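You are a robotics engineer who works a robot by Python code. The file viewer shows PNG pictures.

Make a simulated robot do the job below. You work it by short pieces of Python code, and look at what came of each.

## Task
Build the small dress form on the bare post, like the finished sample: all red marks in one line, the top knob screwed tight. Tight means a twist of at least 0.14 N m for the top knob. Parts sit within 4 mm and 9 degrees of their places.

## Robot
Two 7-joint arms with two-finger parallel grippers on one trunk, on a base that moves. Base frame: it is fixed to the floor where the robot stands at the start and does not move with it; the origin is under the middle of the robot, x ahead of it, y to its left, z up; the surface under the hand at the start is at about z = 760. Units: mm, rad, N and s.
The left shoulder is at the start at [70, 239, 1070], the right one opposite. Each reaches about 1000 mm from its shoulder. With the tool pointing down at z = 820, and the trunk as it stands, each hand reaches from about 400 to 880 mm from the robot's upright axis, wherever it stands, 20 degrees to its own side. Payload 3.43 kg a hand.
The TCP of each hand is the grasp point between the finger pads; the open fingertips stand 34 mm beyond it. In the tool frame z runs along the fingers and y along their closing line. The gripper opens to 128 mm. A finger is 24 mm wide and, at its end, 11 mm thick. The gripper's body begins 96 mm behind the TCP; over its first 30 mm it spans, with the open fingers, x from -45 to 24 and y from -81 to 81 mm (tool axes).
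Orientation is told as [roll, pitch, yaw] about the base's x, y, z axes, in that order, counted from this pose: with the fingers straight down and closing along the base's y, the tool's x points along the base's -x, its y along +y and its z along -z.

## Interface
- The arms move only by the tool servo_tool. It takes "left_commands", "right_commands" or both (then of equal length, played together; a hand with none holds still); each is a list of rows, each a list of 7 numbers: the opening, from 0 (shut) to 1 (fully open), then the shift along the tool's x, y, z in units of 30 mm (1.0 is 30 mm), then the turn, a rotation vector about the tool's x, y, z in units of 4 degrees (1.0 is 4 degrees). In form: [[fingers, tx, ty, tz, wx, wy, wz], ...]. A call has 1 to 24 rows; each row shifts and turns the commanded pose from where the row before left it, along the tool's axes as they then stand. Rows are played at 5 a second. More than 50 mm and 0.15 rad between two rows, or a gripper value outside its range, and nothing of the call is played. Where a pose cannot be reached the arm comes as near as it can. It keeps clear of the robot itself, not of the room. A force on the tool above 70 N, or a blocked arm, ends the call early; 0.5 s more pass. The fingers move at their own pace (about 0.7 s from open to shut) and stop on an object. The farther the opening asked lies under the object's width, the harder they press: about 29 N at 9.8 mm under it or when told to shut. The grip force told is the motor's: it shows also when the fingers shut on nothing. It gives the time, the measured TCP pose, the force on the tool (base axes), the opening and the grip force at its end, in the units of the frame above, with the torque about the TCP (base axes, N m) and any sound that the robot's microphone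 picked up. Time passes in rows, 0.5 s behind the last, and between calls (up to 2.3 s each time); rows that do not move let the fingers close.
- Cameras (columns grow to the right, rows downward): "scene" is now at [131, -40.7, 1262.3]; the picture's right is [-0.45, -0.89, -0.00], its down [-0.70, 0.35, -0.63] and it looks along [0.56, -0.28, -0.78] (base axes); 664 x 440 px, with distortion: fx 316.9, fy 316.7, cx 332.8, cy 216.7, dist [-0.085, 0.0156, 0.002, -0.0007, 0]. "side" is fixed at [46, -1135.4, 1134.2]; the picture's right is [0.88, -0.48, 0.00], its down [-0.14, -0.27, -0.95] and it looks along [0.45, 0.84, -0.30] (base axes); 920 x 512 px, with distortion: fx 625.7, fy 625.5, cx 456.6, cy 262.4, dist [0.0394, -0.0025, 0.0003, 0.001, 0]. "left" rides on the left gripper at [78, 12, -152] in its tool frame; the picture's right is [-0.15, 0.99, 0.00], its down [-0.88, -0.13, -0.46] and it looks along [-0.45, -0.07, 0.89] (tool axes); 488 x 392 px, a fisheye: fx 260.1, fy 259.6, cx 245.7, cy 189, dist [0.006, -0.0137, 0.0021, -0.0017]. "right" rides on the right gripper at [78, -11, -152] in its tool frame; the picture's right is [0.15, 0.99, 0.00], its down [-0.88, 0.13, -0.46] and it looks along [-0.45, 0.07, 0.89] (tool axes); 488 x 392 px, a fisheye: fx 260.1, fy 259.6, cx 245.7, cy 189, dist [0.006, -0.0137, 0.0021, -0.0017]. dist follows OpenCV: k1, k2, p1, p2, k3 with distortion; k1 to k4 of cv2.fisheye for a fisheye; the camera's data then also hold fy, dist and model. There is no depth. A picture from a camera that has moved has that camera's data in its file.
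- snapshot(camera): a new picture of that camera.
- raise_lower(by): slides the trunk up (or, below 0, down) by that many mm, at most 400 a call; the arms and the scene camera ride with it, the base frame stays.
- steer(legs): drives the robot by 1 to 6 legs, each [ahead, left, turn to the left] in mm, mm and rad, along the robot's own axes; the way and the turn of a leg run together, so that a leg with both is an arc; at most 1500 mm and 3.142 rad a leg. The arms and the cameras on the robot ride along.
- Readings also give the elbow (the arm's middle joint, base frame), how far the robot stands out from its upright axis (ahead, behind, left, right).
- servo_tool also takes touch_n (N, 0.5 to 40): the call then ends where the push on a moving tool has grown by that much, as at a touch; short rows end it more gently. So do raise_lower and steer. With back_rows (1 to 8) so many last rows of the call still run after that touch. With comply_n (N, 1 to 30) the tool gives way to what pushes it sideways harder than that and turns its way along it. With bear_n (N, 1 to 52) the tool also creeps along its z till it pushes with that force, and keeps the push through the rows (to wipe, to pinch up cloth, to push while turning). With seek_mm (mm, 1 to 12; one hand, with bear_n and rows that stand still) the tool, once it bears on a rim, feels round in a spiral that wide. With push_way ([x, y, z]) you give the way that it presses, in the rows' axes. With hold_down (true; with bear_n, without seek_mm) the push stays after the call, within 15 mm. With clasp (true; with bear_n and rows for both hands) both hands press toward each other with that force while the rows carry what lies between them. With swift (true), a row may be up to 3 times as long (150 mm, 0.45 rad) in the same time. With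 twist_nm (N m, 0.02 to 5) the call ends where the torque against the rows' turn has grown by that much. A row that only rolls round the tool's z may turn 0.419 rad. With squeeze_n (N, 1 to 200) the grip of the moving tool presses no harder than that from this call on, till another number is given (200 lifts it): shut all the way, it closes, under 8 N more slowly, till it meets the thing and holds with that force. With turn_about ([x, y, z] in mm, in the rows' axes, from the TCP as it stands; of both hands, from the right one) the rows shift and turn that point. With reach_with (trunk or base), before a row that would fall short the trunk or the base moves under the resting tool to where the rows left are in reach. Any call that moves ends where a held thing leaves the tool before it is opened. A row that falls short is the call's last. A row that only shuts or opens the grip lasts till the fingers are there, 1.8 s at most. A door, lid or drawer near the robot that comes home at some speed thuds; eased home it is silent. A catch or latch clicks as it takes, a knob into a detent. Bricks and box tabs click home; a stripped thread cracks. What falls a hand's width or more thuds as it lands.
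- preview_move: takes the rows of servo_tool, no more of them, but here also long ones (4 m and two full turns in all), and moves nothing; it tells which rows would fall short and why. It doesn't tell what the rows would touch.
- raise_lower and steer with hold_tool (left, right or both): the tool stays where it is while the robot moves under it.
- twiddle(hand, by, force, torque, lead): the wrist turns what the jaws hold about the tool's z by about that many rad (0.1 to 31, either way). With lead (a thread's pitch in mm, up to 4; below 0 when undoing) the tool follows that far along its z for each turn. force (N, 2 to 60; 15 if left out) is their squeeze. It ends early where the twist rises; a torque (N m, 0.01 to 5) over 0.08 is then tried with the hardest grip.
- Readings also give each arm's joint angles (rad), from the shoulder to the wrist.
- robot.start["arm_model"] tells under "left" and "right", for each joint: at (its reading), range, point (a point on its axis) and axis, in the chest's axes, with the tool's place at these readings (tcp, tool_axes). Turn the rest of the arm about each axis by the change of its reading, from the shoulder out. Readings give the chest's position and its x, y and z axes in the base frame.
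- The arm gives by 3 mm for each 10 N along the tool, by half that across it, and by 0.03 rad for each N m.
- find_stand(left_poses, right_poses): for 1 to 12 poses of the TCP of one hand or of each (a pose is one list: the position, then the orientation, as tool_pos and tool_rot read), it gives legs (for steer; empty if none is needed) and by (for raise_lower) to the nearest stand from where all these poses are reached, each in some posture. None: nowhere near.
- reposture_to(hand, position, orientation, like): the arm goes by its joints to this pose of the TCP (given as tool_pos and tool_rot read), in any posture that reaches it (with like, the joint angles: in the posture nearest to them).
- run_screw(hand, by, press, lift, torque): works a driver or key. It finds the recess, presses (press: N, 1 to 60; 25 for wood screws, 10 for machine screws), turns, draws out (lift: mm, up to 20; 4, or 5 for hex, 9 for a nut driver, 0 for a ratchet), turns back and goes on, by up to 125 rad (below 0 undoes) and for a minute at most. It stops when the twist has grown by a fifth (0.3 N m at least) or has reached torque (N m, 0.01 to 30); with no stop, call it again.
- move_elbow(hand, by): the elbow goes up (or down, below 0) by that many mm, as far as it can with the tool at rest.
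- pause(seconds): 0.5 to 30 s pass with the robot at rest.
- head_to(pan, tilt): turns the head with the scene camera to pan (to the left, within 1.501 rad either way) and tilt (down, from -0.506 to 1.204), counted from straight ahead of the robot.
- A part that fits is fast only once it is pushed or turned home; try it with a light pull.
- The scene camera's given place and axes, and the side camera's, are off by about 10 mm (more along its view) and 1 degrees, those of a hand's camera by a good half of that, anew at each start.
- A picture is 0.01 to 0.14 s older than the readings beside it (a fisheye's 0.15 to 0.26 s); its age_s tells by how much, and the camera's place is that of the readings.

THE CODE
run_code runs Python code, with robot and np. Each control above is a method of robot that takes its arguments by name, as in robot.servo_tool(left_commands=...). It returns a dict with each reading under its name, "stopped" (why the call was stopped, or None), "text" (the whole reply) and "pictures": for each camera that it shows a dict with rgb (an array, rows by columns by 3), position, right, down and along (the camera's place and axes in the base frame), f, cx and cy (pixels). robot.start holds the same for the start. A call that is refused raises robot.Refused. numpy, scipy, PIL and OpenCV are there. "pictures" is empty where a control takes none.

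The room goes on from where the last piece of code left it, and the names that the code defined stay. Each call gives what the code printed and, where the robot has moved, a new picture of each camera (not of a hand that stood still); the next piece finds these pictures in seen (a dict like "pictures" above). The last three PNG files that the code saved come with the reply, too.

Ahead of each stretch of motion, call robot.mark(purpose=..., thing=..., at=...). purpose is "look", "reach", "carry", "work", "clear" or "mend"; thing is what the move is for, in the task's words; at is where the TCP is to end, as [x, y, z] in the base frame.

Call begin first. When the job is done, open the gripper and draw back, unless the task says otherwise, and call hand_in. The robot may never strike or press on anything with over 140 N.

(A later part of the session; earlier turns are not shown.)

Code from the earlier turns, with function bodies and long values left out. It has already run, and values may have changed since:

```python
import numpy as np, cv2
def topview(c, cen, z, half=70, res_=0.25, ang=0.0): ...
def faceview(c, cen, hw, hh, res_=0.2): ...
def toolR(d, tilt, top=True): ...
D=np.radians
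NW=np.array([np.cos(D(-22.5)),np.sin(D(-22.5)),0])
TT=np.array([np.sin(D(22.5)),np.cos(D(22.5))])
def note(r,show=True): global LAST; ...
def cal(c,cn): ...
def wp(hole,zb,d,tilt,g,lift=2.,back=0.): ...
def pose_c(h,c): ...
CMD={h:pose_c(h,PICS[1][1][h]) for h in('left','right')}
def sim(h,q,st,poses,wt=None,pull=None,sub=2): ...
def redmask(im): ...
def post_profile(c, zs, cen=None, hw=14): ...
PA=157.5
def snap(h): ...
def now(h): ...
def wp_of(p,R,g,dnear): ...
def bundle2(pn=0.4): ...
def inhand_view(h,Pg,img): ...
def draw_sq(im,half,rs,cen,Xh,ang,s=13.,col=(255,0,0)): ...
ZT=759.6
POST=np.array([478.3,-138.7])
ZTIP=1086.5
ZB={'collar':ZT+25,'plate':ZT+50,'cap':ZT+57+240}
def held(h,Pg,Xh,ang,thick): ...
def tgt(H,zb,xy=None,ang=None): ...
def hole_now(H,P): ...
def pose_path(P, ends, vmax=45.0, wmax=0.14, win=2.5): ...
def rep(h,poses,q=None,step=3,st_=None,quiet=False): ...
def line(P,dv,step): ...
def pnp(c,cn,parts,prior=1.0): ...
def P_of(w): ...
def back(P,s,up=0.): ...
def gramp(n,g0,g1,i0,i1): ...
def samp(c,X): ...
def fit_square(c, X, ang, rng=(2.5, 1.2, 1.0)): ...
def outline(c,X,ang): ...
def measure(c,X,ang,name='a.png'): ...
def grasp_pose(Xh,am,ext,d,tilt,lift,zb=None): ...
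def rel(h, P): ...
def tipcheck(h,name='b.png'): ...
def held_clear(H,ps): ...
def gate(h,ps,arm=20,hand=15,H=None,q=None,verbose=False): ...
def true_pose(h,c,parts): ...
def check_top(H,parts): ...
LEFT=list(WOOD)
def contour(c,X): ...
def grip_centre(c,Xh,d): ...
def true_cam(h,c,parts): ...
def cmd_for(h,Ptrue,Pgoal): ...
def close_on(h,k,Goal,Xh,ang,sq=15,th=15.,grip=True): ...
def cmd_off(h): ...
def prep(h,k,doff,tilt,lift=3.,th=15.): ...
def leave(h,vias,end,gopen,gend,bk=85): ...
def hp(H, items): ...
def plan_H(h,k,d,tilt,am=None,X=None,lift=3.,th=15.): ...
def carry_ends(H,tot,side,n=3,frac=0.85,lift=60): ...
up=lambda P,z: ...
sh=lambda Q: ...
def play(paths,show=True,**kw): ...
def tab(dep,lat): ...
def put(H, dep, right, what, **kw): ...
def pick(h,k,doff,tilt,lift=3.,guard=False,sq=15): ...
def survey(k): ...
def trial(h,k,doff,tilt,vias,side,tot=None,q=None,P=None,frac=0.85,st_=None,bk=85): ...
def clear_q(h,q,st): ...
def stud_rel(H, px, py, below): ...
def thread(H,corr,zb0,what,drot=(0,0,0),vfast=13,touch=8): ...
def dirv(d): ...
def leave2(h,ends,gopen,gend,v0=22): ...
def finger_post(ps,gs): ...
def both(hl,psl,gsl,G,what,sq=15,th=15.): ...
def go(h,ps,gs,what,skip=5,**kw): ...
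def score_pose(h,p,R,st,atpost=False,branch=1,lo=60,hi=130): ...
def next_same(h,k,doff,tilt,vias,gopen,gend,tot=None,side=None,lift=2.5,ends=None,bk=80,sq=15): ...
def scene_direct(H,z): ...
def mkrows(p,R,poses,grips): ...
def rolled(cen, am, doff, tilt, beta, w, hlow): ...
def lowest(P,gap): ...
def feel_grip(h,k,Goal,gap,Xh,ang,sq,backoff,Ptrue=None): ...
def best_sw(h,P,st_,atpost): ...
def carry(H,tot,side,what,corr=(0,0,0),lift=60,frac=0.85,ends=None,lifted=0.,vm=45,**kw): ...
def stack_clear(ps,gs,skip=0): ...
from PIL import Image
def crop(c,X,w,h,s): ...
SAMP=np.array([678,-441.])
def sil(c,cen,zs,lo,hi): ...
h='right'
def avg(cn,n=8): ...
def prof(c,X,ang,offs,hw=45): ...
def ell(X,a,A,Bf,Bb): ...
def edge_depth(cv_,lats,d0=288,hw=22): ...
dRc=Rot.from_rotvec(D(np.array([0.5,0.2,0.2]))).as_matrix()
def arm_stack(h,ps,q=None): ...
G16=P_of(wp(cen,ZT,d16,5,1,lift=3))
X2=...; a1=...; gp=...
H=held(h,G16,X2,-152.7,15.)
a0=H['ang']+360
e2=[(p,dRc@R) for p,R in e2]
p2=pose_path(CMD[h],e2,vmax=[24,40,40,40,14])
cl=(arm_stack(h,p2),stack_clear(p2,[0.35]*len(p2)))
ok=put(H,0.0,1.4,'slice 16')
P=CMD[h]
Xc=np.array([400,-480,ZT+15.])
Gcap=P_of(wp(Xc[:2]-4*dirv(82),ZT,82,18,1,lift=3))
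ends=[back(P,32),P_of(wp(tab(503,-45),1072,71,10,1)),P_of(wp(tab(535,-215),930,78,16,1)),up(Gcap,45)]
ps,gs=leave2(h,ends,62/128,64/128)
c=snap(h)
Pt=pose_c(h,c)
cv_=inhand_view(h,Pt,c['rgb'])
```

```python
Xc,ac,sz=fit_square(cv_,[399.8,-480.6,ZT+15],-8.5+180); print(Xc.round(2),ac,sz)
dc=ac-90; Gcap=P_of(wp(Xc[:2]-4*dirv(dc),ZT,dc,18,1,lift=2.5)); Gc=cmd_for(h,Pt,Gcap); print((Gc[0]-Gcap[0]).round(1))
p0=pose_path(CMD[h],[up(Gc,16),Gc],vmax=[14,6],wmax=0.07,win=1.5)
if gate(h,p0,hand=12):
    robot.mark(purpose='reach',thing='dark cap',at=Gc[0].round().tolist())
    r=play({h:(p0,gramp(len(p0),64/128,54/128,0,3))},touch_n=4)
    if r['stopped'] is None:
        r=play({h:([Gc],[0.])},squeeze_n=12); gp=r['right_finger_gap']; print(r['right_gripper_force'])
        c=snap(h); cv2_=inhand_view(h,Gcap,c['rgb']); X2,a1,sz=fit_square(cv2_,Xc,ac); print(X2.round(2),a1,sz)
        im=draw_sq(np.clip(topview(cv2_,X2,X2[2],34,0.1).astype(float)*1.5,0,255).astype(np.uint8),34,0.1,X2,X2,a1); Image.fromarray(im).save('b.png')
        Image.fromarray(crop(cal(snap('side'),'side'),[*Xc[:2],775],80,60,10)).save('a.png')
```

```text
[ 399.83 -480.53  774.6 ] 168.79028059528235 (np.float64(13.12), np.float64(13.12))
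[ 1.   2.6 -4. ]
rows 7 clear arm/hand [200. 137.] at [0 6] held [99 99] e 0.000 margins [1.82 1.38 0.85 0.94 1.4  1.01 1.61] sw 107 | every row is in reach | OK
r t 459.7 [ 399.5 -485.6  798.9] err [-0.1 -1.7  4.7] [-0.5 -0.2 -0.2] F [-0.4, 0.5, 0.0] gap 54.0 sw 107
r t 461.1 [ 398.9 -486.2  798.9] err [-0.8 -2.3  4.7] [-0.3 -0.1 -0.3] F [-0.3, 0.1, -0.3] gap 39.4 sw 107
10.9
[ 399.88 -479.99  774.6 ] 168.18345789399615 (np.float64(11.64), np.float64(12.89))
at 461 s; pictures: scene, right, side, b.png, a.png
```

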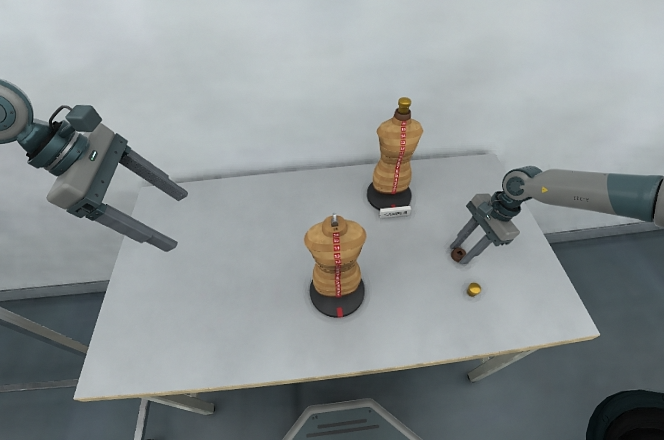

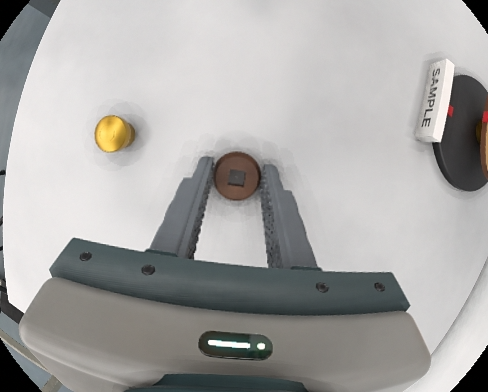

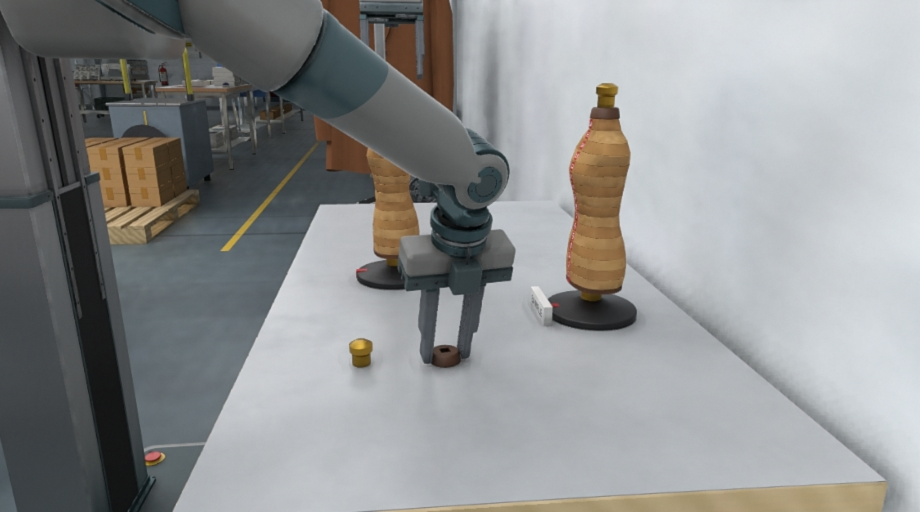

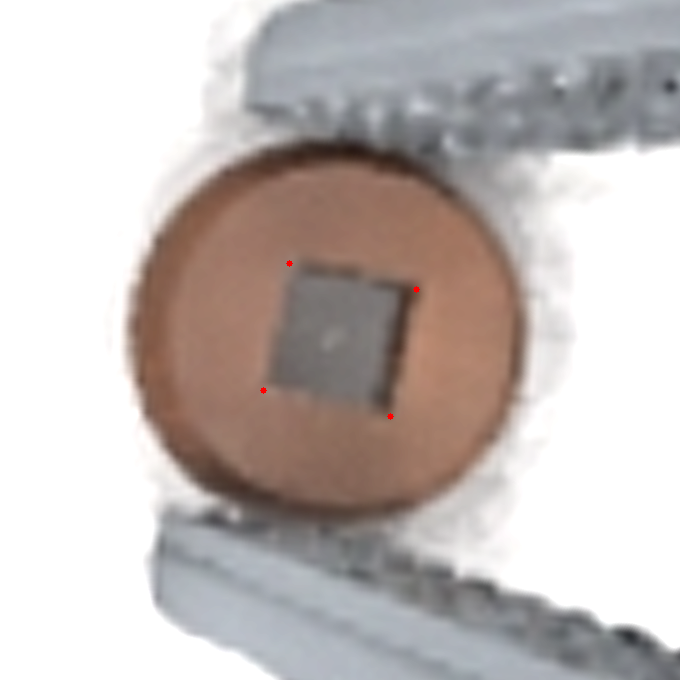

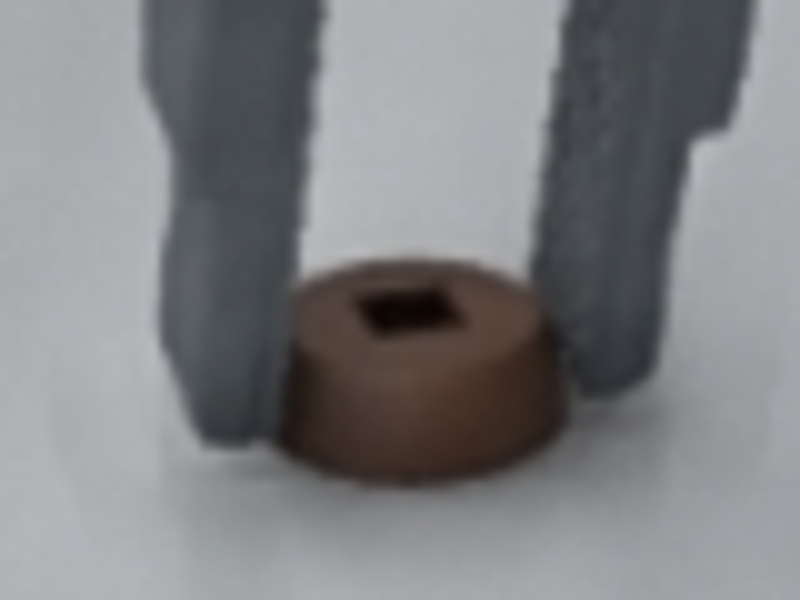

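```python
H=held(h,Gcap,X2,168.5,15.); H['a1']=a1; H['rad']=21.; H['img']=c['rgb']; H['seat']=ZB['cap']+0.5; H['g']=(gp-6)/128; a0=H['ang']
e2=hp(H,[(X2[:2],ZT+50,a0),(tab(530,-190),960,a0-4),(POST-75*TT,ZTIP+24,PA+1),(POST-12*TT,ZTIP+20,PA),(POST,ZTIP+8,PA)])
e2=[(p,dRc@R) for p,R in e2]
p2=pose_path(CMD[h],e2,vmax=[24,40,40,40,14]); cl=(arm_stack(h,p2),stack_clear(p2,[0.35]*len(p2))); print(cl)
if cl[0][0]>18 and cl[1][0]>15:
    Ptop=carry(H,0,None,'dark cap',corr=(0.3,-0.5,-1),ends=e2,vm=40)
    r=robot.pause(seconds=0.5); note(r,False); Ptop=check_top(H,LEFT)
```

```text
((210, 10), (40, 17))
rows 18 clear arm/hand [170.  73.] at [17 17] held [  7. 184.] e 0.000 margins [1.34 0.97 0.86 0.33 1.34 0.72 1.62] sw 90 | every row is in reach | OK
rows 2 clear arm/hand [134.  72.] at [1 1] held [99 99] e 0.000 margins [1.39 0.97 0.97 0.36 1.26 0.76 3.  ] sw 91 | every row | OK
r t 465.9 [ 475.  -144.1 1133.4] err [-1.2  1.2  1.3] [-0.3 -0.4 -0.2] F [-0.6, -0.4, -0.4] gap 39.4 sw 90
n 0 hole bottom [ 477.3  -137.63 1094.99] off [-1.    1.07] ang 157.5 tilt [-0.18 -0.22] raw off [-1.    1.07]
pnp depth -1.34 right -0.61
n 0 hole bottom [ 477.35 -138.13 1095.29] off [-0.95  0.57] ang 157.5 tilt [-0.17 -0.22] raw off [-0.95  0.57]
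at 466 s; pictures: scene, right, side, a.png
```

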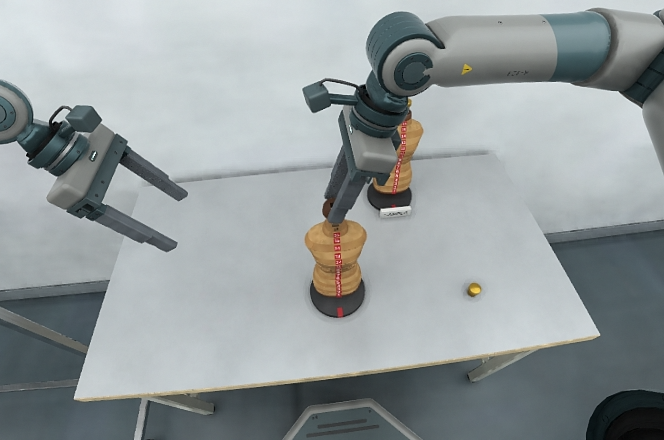

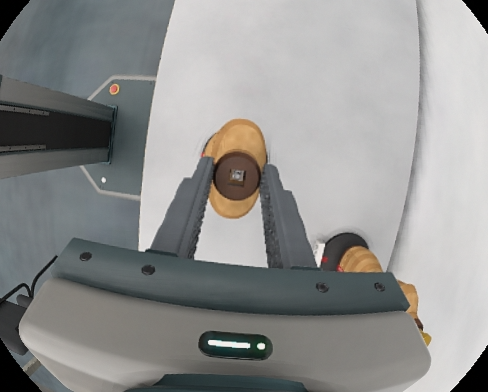

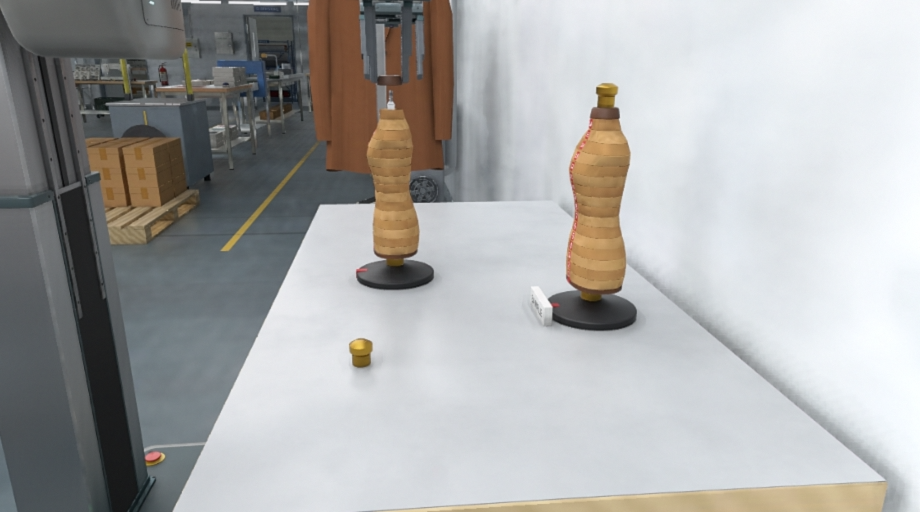

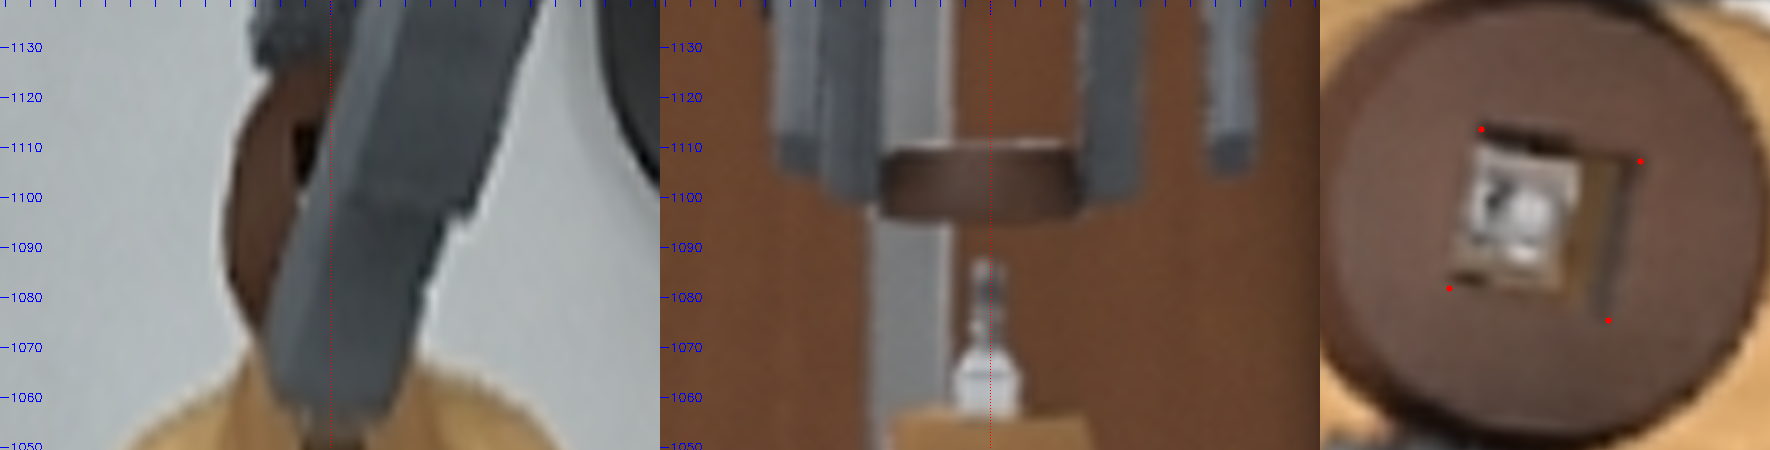

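```python
o=stud_rel(H,1529,217,24.); print(o)
dep=(o[0]-1.1)/2; rt_=(o[1]-1.5)/2; print(dep,rt_)
if abs(o[0]+1.1)<1.5 and abs(o[1]+1.5)<2:
    H['hb'][2]=1095.5
    ok=put(H,dep,rt_,'dark cap'); print(ok)
    Image.fromarray(faceview(cal(snap('side'),'side'),(*POST,1070),66,55,0.15)).save('a.png')
```

```text
(-1.09, -1.29)
-1.0950000000000002 -1.395
r t 469.4 [ 475.7 -147.  1095.7] err [-0.9  0.1  1.8] [ 0.  -0.3 -0.1] F [-0.4, 0.3, 0.0] gap 38.9 sw 90
NOTE stopped in row 10 (right hand): the force on the tool changed by as much as {}
seat: underside 1056.7, expected 1057.1 n 0 xy [ 0.1 -2.1]
True
at 469 s; pictures: scene, right, side, a.png
```

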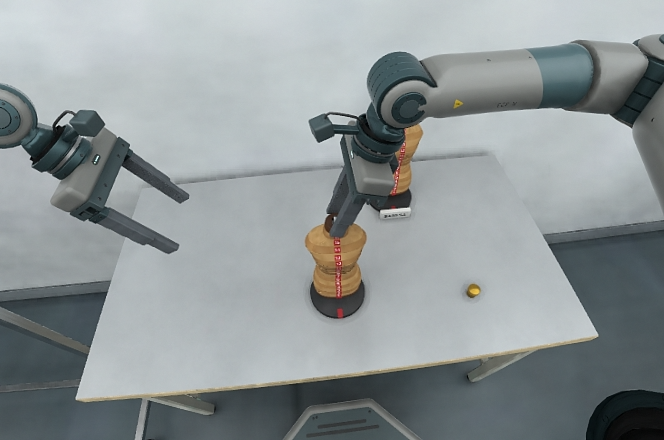

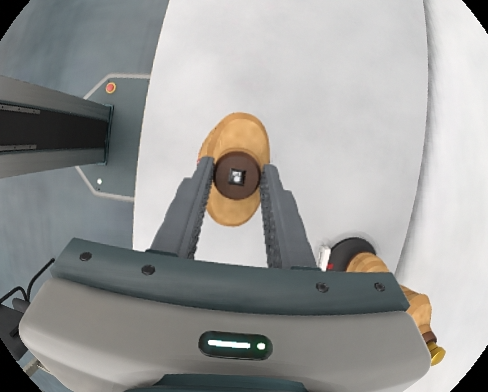

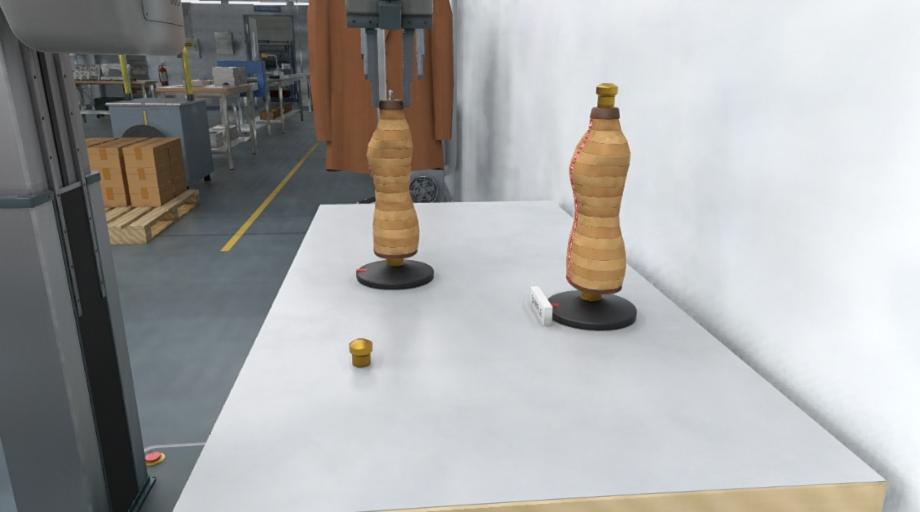

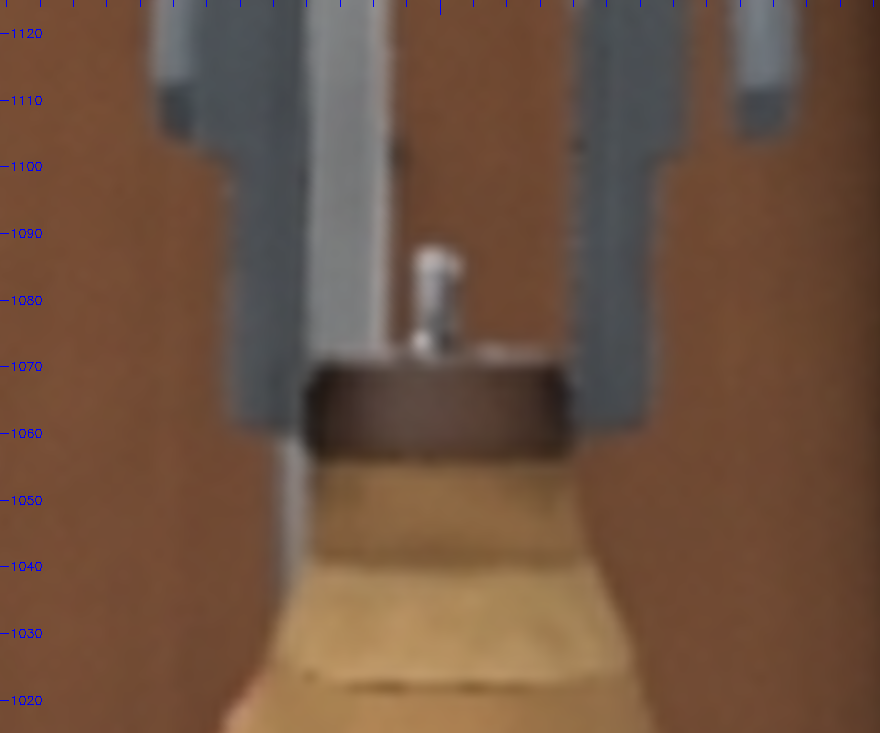

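```python
cs_=cal(snap('side'),'side'); KN=np.array([302,-435.])
a=faceview(cs_,(*KN,ZT+16),26,26,0.08); b=faceview(cs_,(*SAMP,1087.6),26,26,0.08)
Image.fromarray(np.hstack([a,b])).save('a.png'); print(cs_['position'],np.degrees(np.arctan2(cs_['position'][2]-775,np.linalg.norm(cs_['position'][:2]-KN))))
STACK=ZB['cap']+15; P=CMD[h]
def vert(xy,ztip,d): return (np.array([xy[0],xy[1],ztip+34.]),toolR(D(d),0.))
for dk,dp in((67.5,67.5),(110,200),(157.5,157.5),(130,180)):
    Gk=vert(KN,ZT+10,dk)
    ends=[back(P,22),P_of(wp(tab(495,-55),1075,72,14,1)),vert(tab(462,-225),930,(dk*2+67.5)/3),up(Gk,50)]
    ps,gs=leave2(h,ends,60/128,56/128); pl=ps+line(ps[-1],[0,0,-50],10)
    print(dk,stack_clear(ps,gs,5),finger_post(ps,gs),arm_stack(h,pl)); q1=rep(h,pl,quiet=True); print(q1.round(2))
    e2=[up(Gk,50),vert(tab(470,-190),960,dk+(dp-dk)*0.4),vert(POST-70*TT,ZTIP+34,dk+(dp-dk)*0.85),vert(POST-10*TT,ZTIP+28,dp),vert(POST,ZTIP+16,dp)]
    p2=pose_path(Gk,e2,vmax=[24,40,40,40,14]); q2=rep(h,p2,q1,quiet=True); print(q2.round(2))
print(robot.twiddle.__doc__)
```

```text
[   53.735 -1138.049  1133.127] 25.65609072290231
67.5 (14, 5) (21, 0) (178, 0)
rows 21 min clear arm/hand [135.  71.] max e 0.000 limit margin [1.38 0.98 0.63 0.26 0.74 0.68 2.52] end sw 113
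[ 1.14  1.07 -1.94  1.97 -2.12  1.01 -0.47]
rows 18 min clear arm/hand [175.  75.] max e 0.000 limit margin [1.27 0.77 0.63 0.25 0.75 0.47 2.53] end sw 94
[ 1.68  0.37 -1.61  2.05 -1.48  1.53  0.11]
110 (13, 5) (21, 0) (178, 0)
rows 21 min clear arm/hand [135.  71.] max e 0.000 limit margin [1.38 0.98 0.59 0.27 0.74 0.67 1.79] end sw 114
[ 1.17  1.06 -1.97  1.97 -2.12  0.99 -1.2 ]
rows 18 min clear arm/hand [175.  24.] max e 0.000 limit margin [1.2  0.76 0.59 0.25 0.75 0.54 0.79] end sw 99
[ 1.74  0.36 -1.68  2.05 -1.45  1.45 -2.21]
157.5 (14, 5) (21, 0) (178, 0)
rows 24 min clear arm/hand [135.  71.] max e 0.000 limit margin [1.38 0.98 0.55 0.28 0.74 0.67 0.97] end sw 115
[ 1.2   1.05 -2.01  1.97 -2.12  0.97 -2.02]
rows 18 min clear arm/hand [175.  14.] max e 0.000 limit margin [1.22 0.77 0.55 0.25 0.75 0.52 0.98] end sw 98
[ 1.72  0.36 -1.66  2.05 -1.46  1.47 -1.47]
130 (13, 5) (21, 0) (178, 0)
rows 21 min clear arm/hand [135.  71.] max e 0.000 limit margin [1.38 0.98 0.58 0.27 0.74 0.67 1.45] end sw 114
[ 1.18  1.06 -1.99  1.97 -2.12  0.98 -1.54]
rows 18 min clear arm/hand [175.  14.] max e 0.000 limit margin [1.21 0.76 0.58 0.25 0.75 0.53 1.14] end sw 98
[ 1.73  0.36 -1.67  2.05 -1.46  1.46 -1.86]
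None
at 469 s; pictures: a.png
```

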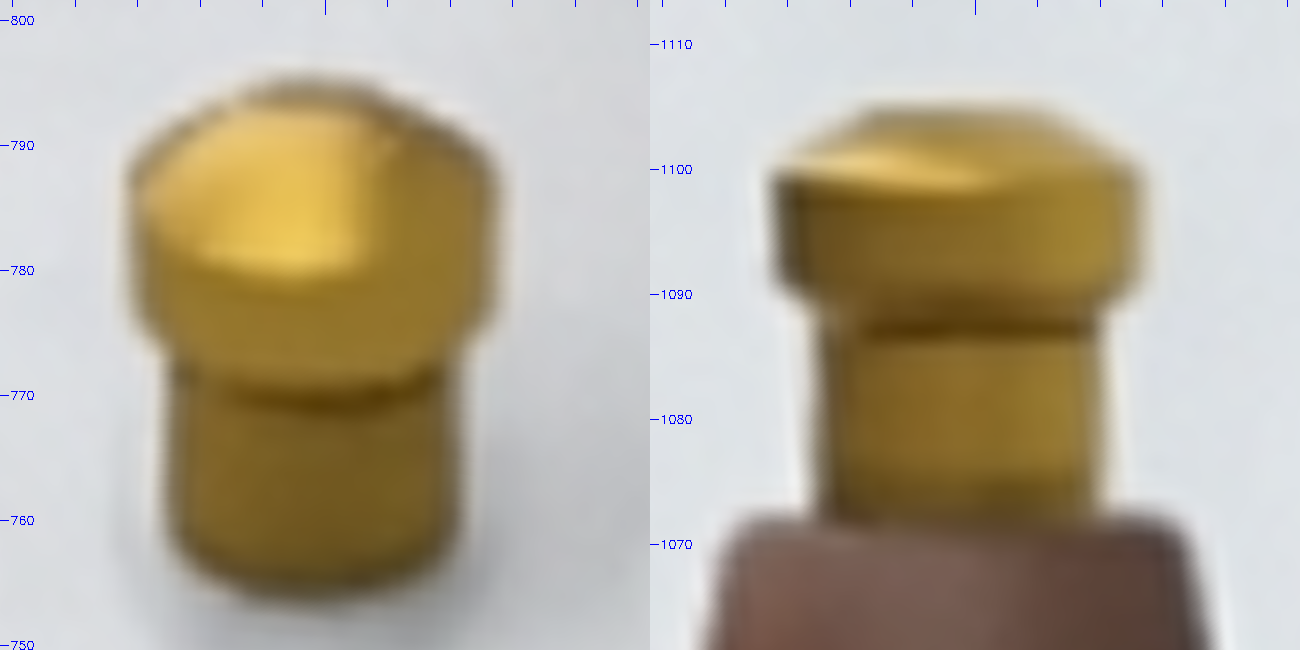

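```python
dk=157.5; Gk=vert(KN,ZT+12,dk); P=CMD[h]
ends=[back(P,26),P_of(wp(tab(495,-55),1079,80,14,1)),vert(tab(462,-225),930,130),(Gk[0]+[0,0,55],dRc@Gk[1])]
ps,gs=leave2(h,ends,62/128,56/128)
robot.mark(purpose='clear',thing='dark cap',at=ends[0][0].round().tolist())
print(go(h,ps,gs,'top knob',skip=5))
r=robot.pause(seconds=0.5); note(r,False)
c=snap(h); Pt=pose_c(h,c); cv_=inhand_view(h,Pt,c['rgb'])
def knob_outline(cv_,X,zb,name=None):
    # fits the knob's upright outline (two circles of the head, foot circle) to the yellow blob
    from scipy.optimize import least_squares
    im=topview(cv_,[X[0],X[1],zb+28],zb+28,34,0.1).astype(np.float32); ch=(im[...,0]-im[...,2])/(im.sum(2)+30)
    m=(ch>0.11).astype(np.uint8); m=cv2.morphologyEx(m,cv2.MORPH_CLOSE,np.ones((15,15),np.uint8)); _,l=cv2.connectedComponents(m); m=(l==l[340,340]).astype(np.uint8)
    cn=max(cv2.findContours(m,cv2.RETR_EXTERNAL,cv2.CHAIN_APPROX_NONE)[0],key=len)[:,0].astype(float)
    C=np.stack([X[0]+34-(cn[:,1]+.5)*0.1,X[1]+34-(cn[:,0]+.5)*0.1],1); an=np.linspace(0,2*np.pi,72,endpoint=False); U=np.stack([np.cos(an),np.sin(an)],1); sup=(C@U.T).max(0); cp=cv_['position']
    def model(p):
        out=[]
        for z,rad in((28,14.75),(18.7,14.75),(0.5,11.5),(33,7)):
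            k=(cp[2]-zb-28)/(cp[2]-zb-z); out.append(U@(cp[:2]+(p[:2]-cp[:2])*k)+rad*k+p[2])
        return np.max(out,0)
    o=least_squares(lambda p:model(p)-sup,[X[0],X[1],0],loss='soft_l1',f_scale=0.3)
    if name:
        im=im.astype(np.uint8).copy(); cx,cy=(X[1]+34-o.x[1])/0.1,(X[0]+34-o.x[0])/0.1; cv2.circle(im,(int(cx),int(cy)),147,(255,0,0),1); Image.fromarray(im).save(name)
    return o.x.round(2),np.std(o.fun).round(2)
ok_=knob_outline(cv_,KN,ZT,'b.png'); print(ok_)
Image.fromarray(faceview(cal(snap('side'),'side'),(*POST,1060),66,55,0.15)).save('a.png')
```

```text
stack (15, 5) fingers (22, 0)
rows 18 clear arm/hand [135.  72.] at [0 3] held [99 99] e 0.000 margins [1.38 0.98 0.6  0.28 0.83 0.65 0.95] sw 111 | every row is in reach | OK
r t 474.5 [ 299.6 -437.8  862.5] err [-2.4 -2.8  1.9] [-0.3 -0.1 -0.3] F [0.3, 0.3, 0.5] gap 56.7 sw 110
True
(array([ 301.85, -434.92,    0.04]), np.float64(0.19))
at 475 s; pictures: scene, right, side, b.png, a.png
```

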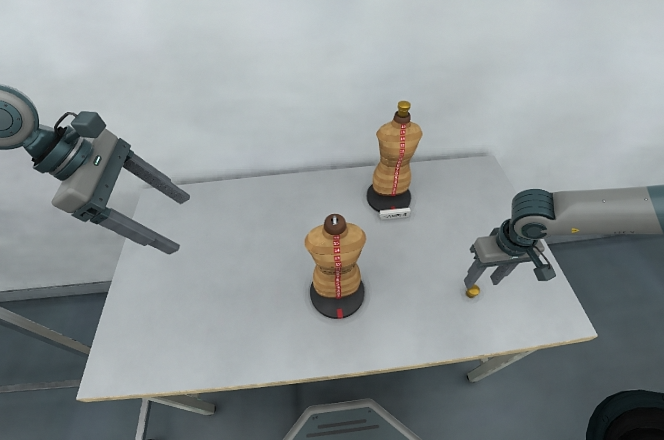

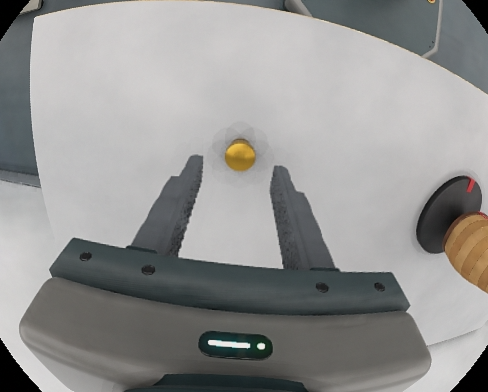

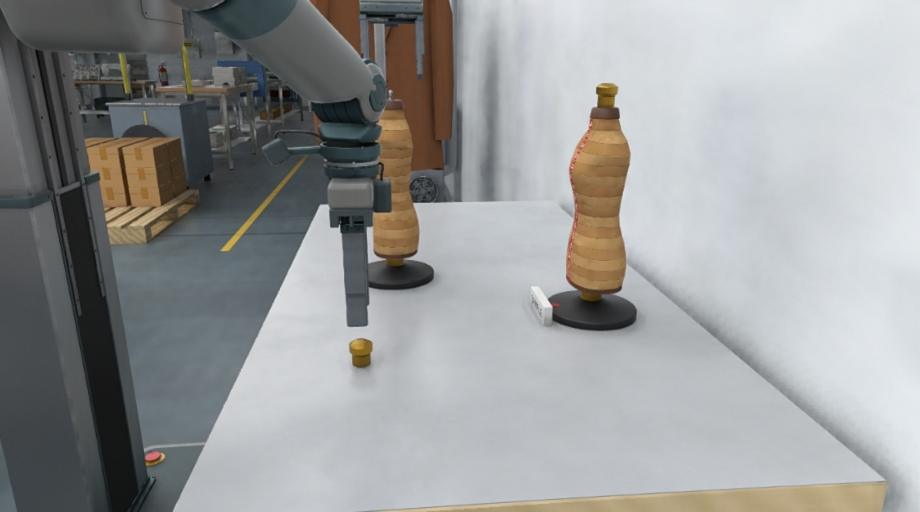

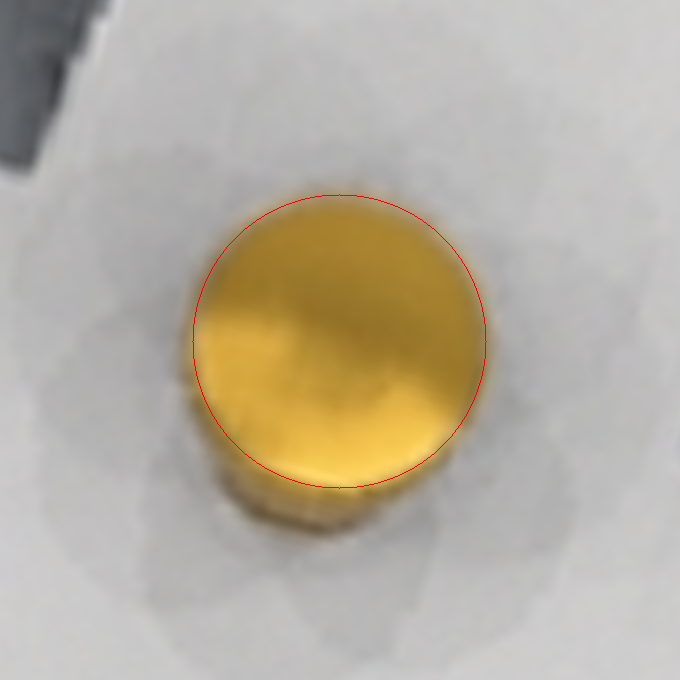

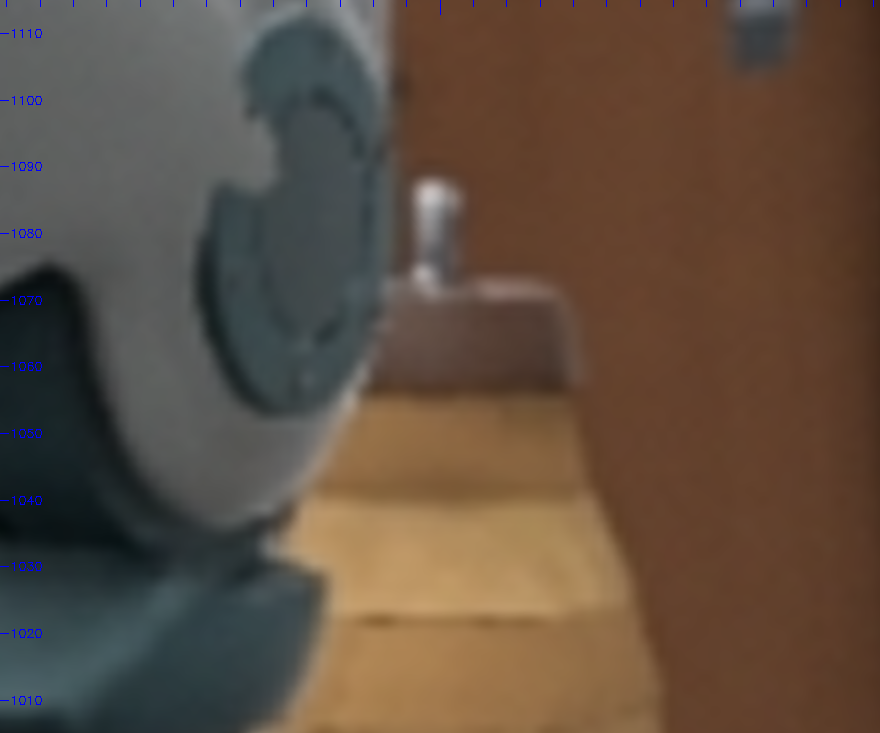

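```python
Xk=np.array(ok_[0][:2]); cs_=cal(snap('side'),'side'); print('TCP rel knob',(Pt[0][:2]-Xk).round(2),'depth',((Pt[0][:2]-Xk)@NW[:2]).round(2), 'z axis',np.degrees(Pt[1][:2,2]).round(2))
def sil2(c,cen,zs,w0,w1):
    return sil(c,cen,zs,-w1,-w0),sil(c,cen,zs,w0,w1)
cf={**cs_,'rgb':cs_['rgb'].astype(np.float32)}
l,r_=sil2(cf,Xk,[762,765,768],8,15); print('shank',((l+r_)/2).round(2),(r_-l).round(2))
l,r_=sil2(cf,Xk,[779,782,785],11,18); print('head',((l+r_)/2).round(2),(r_-l).round(2))
l,r_=sil2(cf,Xk,[826,832,838,850,860,870],7,20); print('finger',l.round(1),r_.round(1))
# predicted outline of the fingers' end parts
d=Xk-cs_['position'][:2]; L=np.linalg.norm(d); d/=L; rt=np.array([d[1],-d[0]])
for nm,y in(('a out',39.3),('a in',28.3),('b in',-28.3),('b out',-39.3)):
    o_=[]
    for x in(-12,12):
        p=Pt[0]+Pt[1]@np.array([x,y,25.]); v=p-cs_['position']; k=L/(v[:2]@d); o_.append((round(float(v[:2]@rt*k),2),round(float(cs_['position'][2]+v[2]*k))))
    print(nm,o_)
im=faceview(cs_,(*Xk,820),40,70,0.15); im[::3,267]=(255,0,0); Image.fromarray(im).save('a.png')
```

```text
TCP rel knob [-2.66 -1.76] depth -1.79 z axis [-0.03  0.28]
shank [-0.81 -0.73 -0.73] [24.07 23.92 23.75]
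head [-0.7  -0.79 -0.82] [29.4  29.66 29.85]
finger [-17.1 -16.9 -16.5 -16.8 -17.  -17.6] [ 9.6  9.5  9.1 12.2 12.1 10.9]
a out [(11.64, 851), (-11.19, 852)]
a in [(11.21, 847), (-11.95, 848)]
b in [(8.79, 824), (-16.2, 825)]
b out [(8.27, 819), (-17.1, 820)]
at 475 s; pictures: a.png
```

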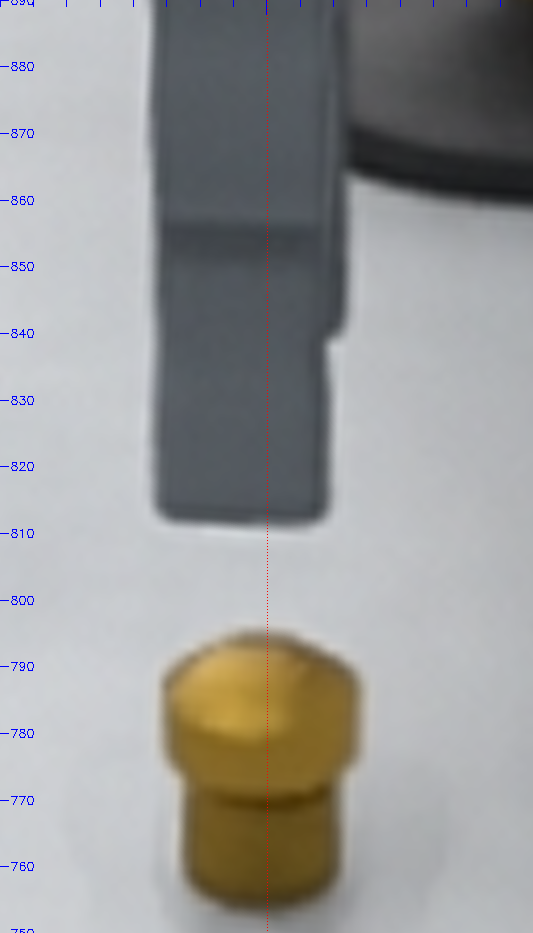

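```python
Xk2=Xk-0.95*NW[:2]; Gk=vert(Xk2,ZT+12,dk); Gc=cmd_for(h,Pt,Gk)
p0=pose_path(CMD[h],[up(Gc,26),Gc],vmax=[14,8],wmax=0.07,win=1.5)
if gate(h,p0,hand=12):
    robot.mark(purpose='reach',thing='top knob',at=Gc[0].round().tolist())
    r=play({h:(p0,gramp(len(p0),56/128,42/128,2,6))})
cs_=cal(snap('side'),'side'); cf={**cs_,'rgb':cs_['rgb'].astype(np.float32)}
def finger_pred(P,gap,cen):
    d=cen-cs_['position'][:2]; L=np.linalg.norm(d); d=d/L; rt=np.array([d[1],-d[0]]); out=[]
    for y in(gap/2+11,gap/2,-gap/2,-gap/2-11):
        o_=[]
        for x in(-12,12):
            p=P[0]+P[1]@np.array([x,y,25.]); v=p-cs_['position']; k=L/(v[:2]@d); o_.append(round(float(v[:2]@rt*k),2))
        out.append(o_)
    return out
print(finger_pred(Gk,42,Xk2))
l,r_=sil2(cf,Xk2,[758,760],7,15); print('shank',l.round(1),r_.round(1))
l,r_=sil2(cf,Xk2,[768,772,800,805,810],8,19); print('finger',l.round(1),r_.round(1))
im=faceview(cs_,(*Xk2,785),30,36,0.08); im[::3,375]=(255,0,0); Image.fromarray(im).save('a.png')
```

```text
rows 7 clear arm/hand [267. 247.] at [6 3] held [99 99] e 0.000 margins [1.72 1.45 0.6  0.45 0.74 0.93 0.95] sw 114 | every row is in reach | OK
r t 476.8 [ 304.5 -434.2  804.5] err [ 0.8 -1.3  0.8] [-0.3 -0.2 -0.5] F [0.7, -0.5, 1.0] gap 42.4 sw 114
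[[13.18, -9.8], [12.78, -10.53], [11.16, -13.5], [10.7, -14.33]]
shank [-11.5 -12. ] [13.7 14. ]
finger [-11.9 -12.  -12.1 -12.2 -12.4] [14.2 14.1 16.  15.9 15.8]
at 477 s; pictures: scene, right, side, a.png
```

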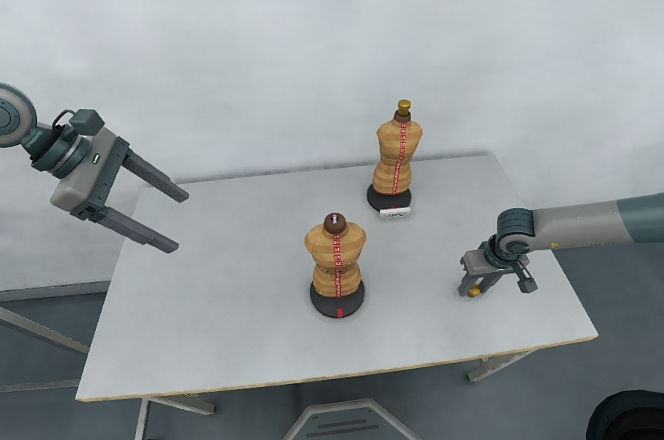

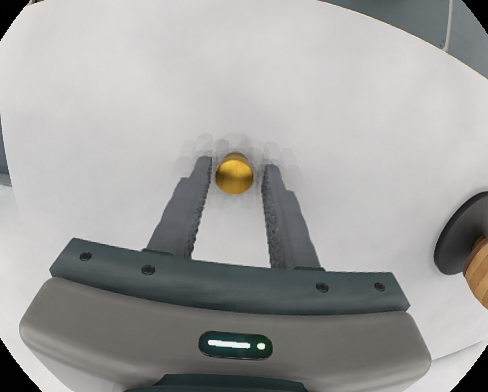

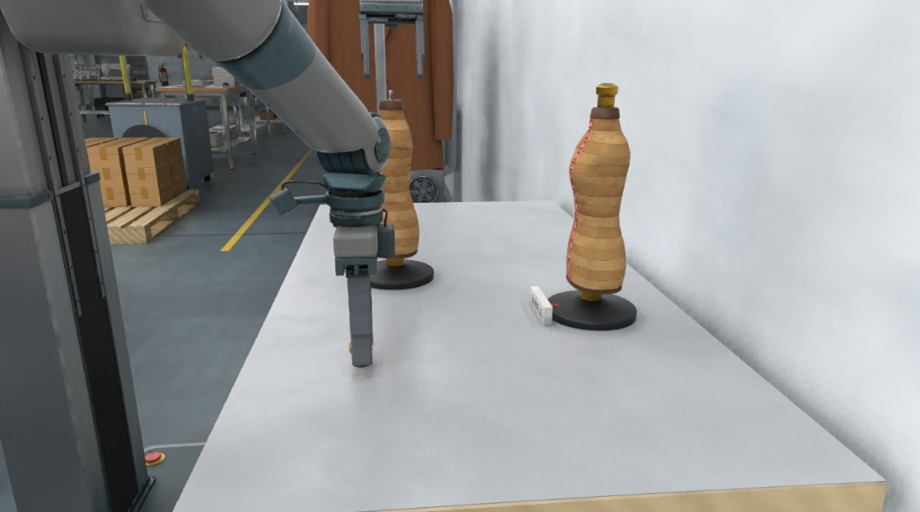

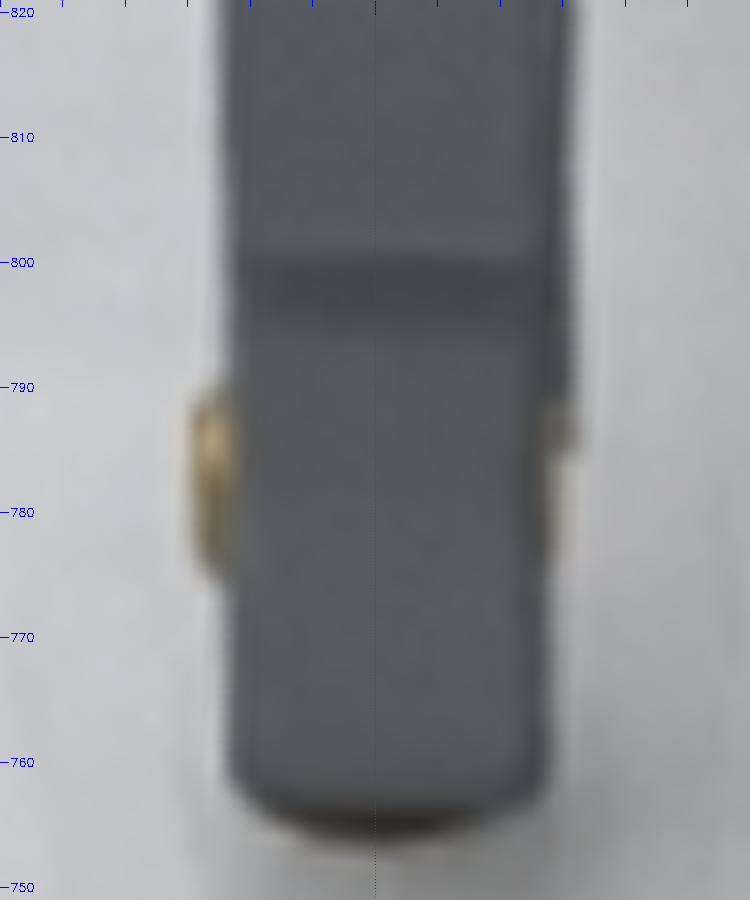

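```python
c=snap(h); Pn=pose_c(h,c); o_=knob_outline(inhand_view(h,Pn,c['rgb']),Xk,ZT); v=Pn[0][:2]-o_[0][:2]; print(o_,'TCP-knob depth %.2f lat %.2f'%(v@NW[:2],v@TT),Pn[0].round(1),np.degrees(Pn[1][:2,2]).round(2))
dl=-(v@TT); Gc2=(CMD[h][0]+np.array([*(-2.4*NW[:2]+dl*TT),0]),CMD[h][1])
r=play({h:([Gc2],[42/128])})
cs_=cal(snap('side'),'side'); cf={**cs_,'rgb':cs_['rgb'].astype(np.float32)}
l,r_=sil2(cf,Xk2,[764,768,772,800,805,810],8,19); print('finger',l.round(1),r_.round(1),'depth off %.2f'%((l[:3].mean()+r_[:3].mean())/2+1.6-0.18))
c=snap(h); Pn=pose_c(h,c); o_=knob_outline(inhand_view(h,Pn,c['rgb']),Xk,ZT); v=Pn[0][:2]-o_[0][:2]; print(o_,'TCP-knob depth %.2f lat %.2f'%(v@NW[:2],v@TT),Pn[0].round(1))
```

```text
(array([ 301.32, -436.14,   -0.16]), np.float64(0.15)) TCP-knob depth 2.33 lat 1.88 [ 304.2 -435.3  804.1] [ 0.02 -0.11]
r t 477.4 [ 299.7 -434.8  805.5] err [-1.2 -1.1  1.8] [-0.3 -0.2 -0.6] F [0.3, -0.2, -0.1] gap 42.4 sw 114
finger [-14.4 -14.3 -14.3 -14.3 -15.  -15. ] [12.1 12.  12.  13.6 13.7 13.8] depth off 0.26
(array([ 299.14, -435.95,    0.2 ]), np.float64(0.12)) TCP-knob depth -0.19 lat 0.60 [ 299.2 -435.3  805.8]
at 477 s; pictures: scene, side
```

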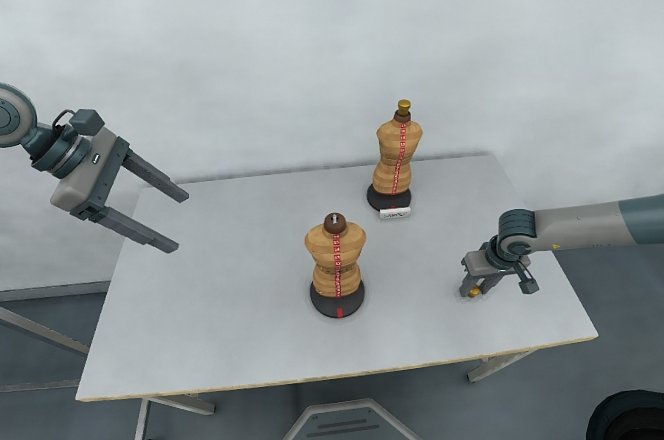

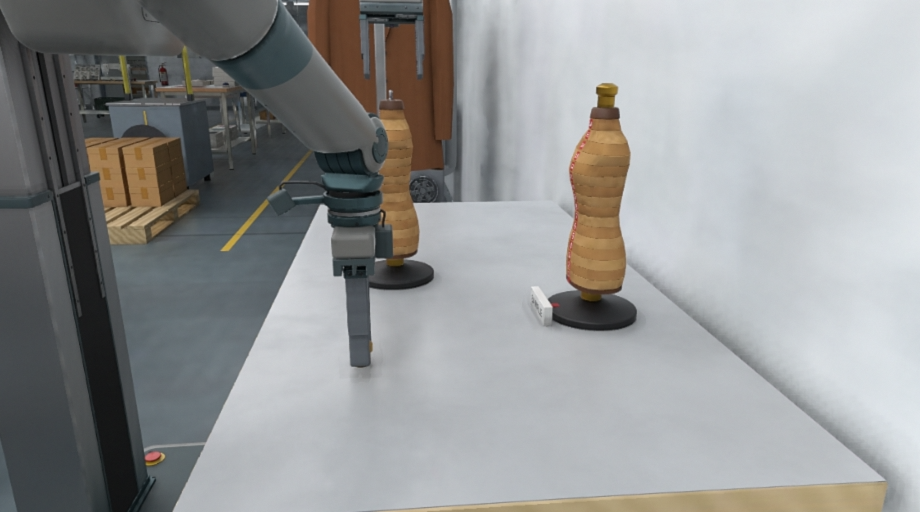

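```python
r=play({h:([CMD[h]],[0.])},squeeze_n=20); gp=r['right_finger_gap']; print(r['right_gripper_force'])
c=snap(h); o_=knob_outline(inhand_view(h,Gk,c['rgb']),Xk2,ZT); v=Gk[0][:2]-o_[0][:2]; print(o_,'TCP-knob depth %.2f lat %.2f'%(v@NW[:2],v@TT)); K0=o_[0].copy()
H=held(h,Gk,np.array([*Xk2,ZT+33]),PA,33.); H['rad']=15.; H['img']=c['rgb']; H['seat']=1071.6; H['g']=0.
e2=hp(H,[(Xk2,ZT+50,PA),(tab(478,-185),955,PA),(POST-75*TT,ZTIP+24,PA),(POST-12*TT,ZTIP+20,PA),(POST,ZTIP+8,PA)])
e2=[(p,dRc@R) for p,R in e2]
dp=CMD[h][0]-Gk[0]; n=len(e2); corr=np.array([1,-1,-1.])
e3=[(e[0]+dp*(1-min(1,i/(n-2)))+corr*min(1,i/(n-2)),e[1]) for i,e in enumerate(e2)]
p2=pose_path(CMD[h],e3,vmax=[24,40,40,40,14]); cl=(arm_stack(h,p2),stack_clear(p2,[0.25]*len(p2)),finger_post(p2,[0.25]*len(p2))); print(cl)
def check_knob():
    ims=[]
    for cn in('scene','side'):
        cc=cal(snap(cn),cn); im=faceview(cc,(*POST,ZTIP+5),40,40,0.1); im[::3,400]=(255,0,0); ims.append(im)
    Image.fromarray(np.hstack(ims)).save('a.png'); P=now(h); v=P[0][:2]-POST
    print('reading: depth %.2f right %.2f bottom %.1f'%(v@NW[:2],-v@TT,P[0][2]-46),'lean',np.degrees(-P[1][:2,2]).round(2))
if 26<gp<31 and gate(h,p2,H=H,hand=5) and cl[1][0]>12:
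    robot.mark(purpose='carry',thing='top knob',at=p2[-1][0].round().tolist())
    r=play({h:(p2,[0.]*len(p2))}); r=robot.pause(seconds=0.5); note(r,False); check_knob()
    c=snap(h); print(knob_outline(inhand_view(h,Gk,c['rgb']),Xk2,ZT,'b.png'))
```

```text
r t 478.3 [ 300.2 -435.1  805.2] err [-0.7 -1.4  1.5] [-0.2 -0.1 -0.5] F [0.0, 0.9, -0.2] gap 29.2 sw 114
19.6
(array([ 302.99, -434.7 ,    0.25]), np.float64(0.25)) TCP-knob depth -1.92 lat -0.64
((175, 8), (25, 12), (21, 16))
rows 18 clear arm/hand [178.  17.] at [10 12] held [  7. 235.] e 0.000 margins [1.22 0.77 0.57 0.27 0.75 0.51 0.97] sw 97 | every row is in reach | OK
r t 483.1 [ 479.2 -142.2 1139.3] err [-0.1 -2.5 -0.2] [-0.5 -0.2 -0.4] F [0.0, -0.3, -1.2] gap 29.2 sw 97
reading: depth 2.24 right 3.68 bottom 1091.7 lean [ 0.03 -0.03]
(array([ 286.92, -429.87,   15.06]), np.float64(3.99))
at 484 s; pictures: scene, right, side, a.png, b.png
```

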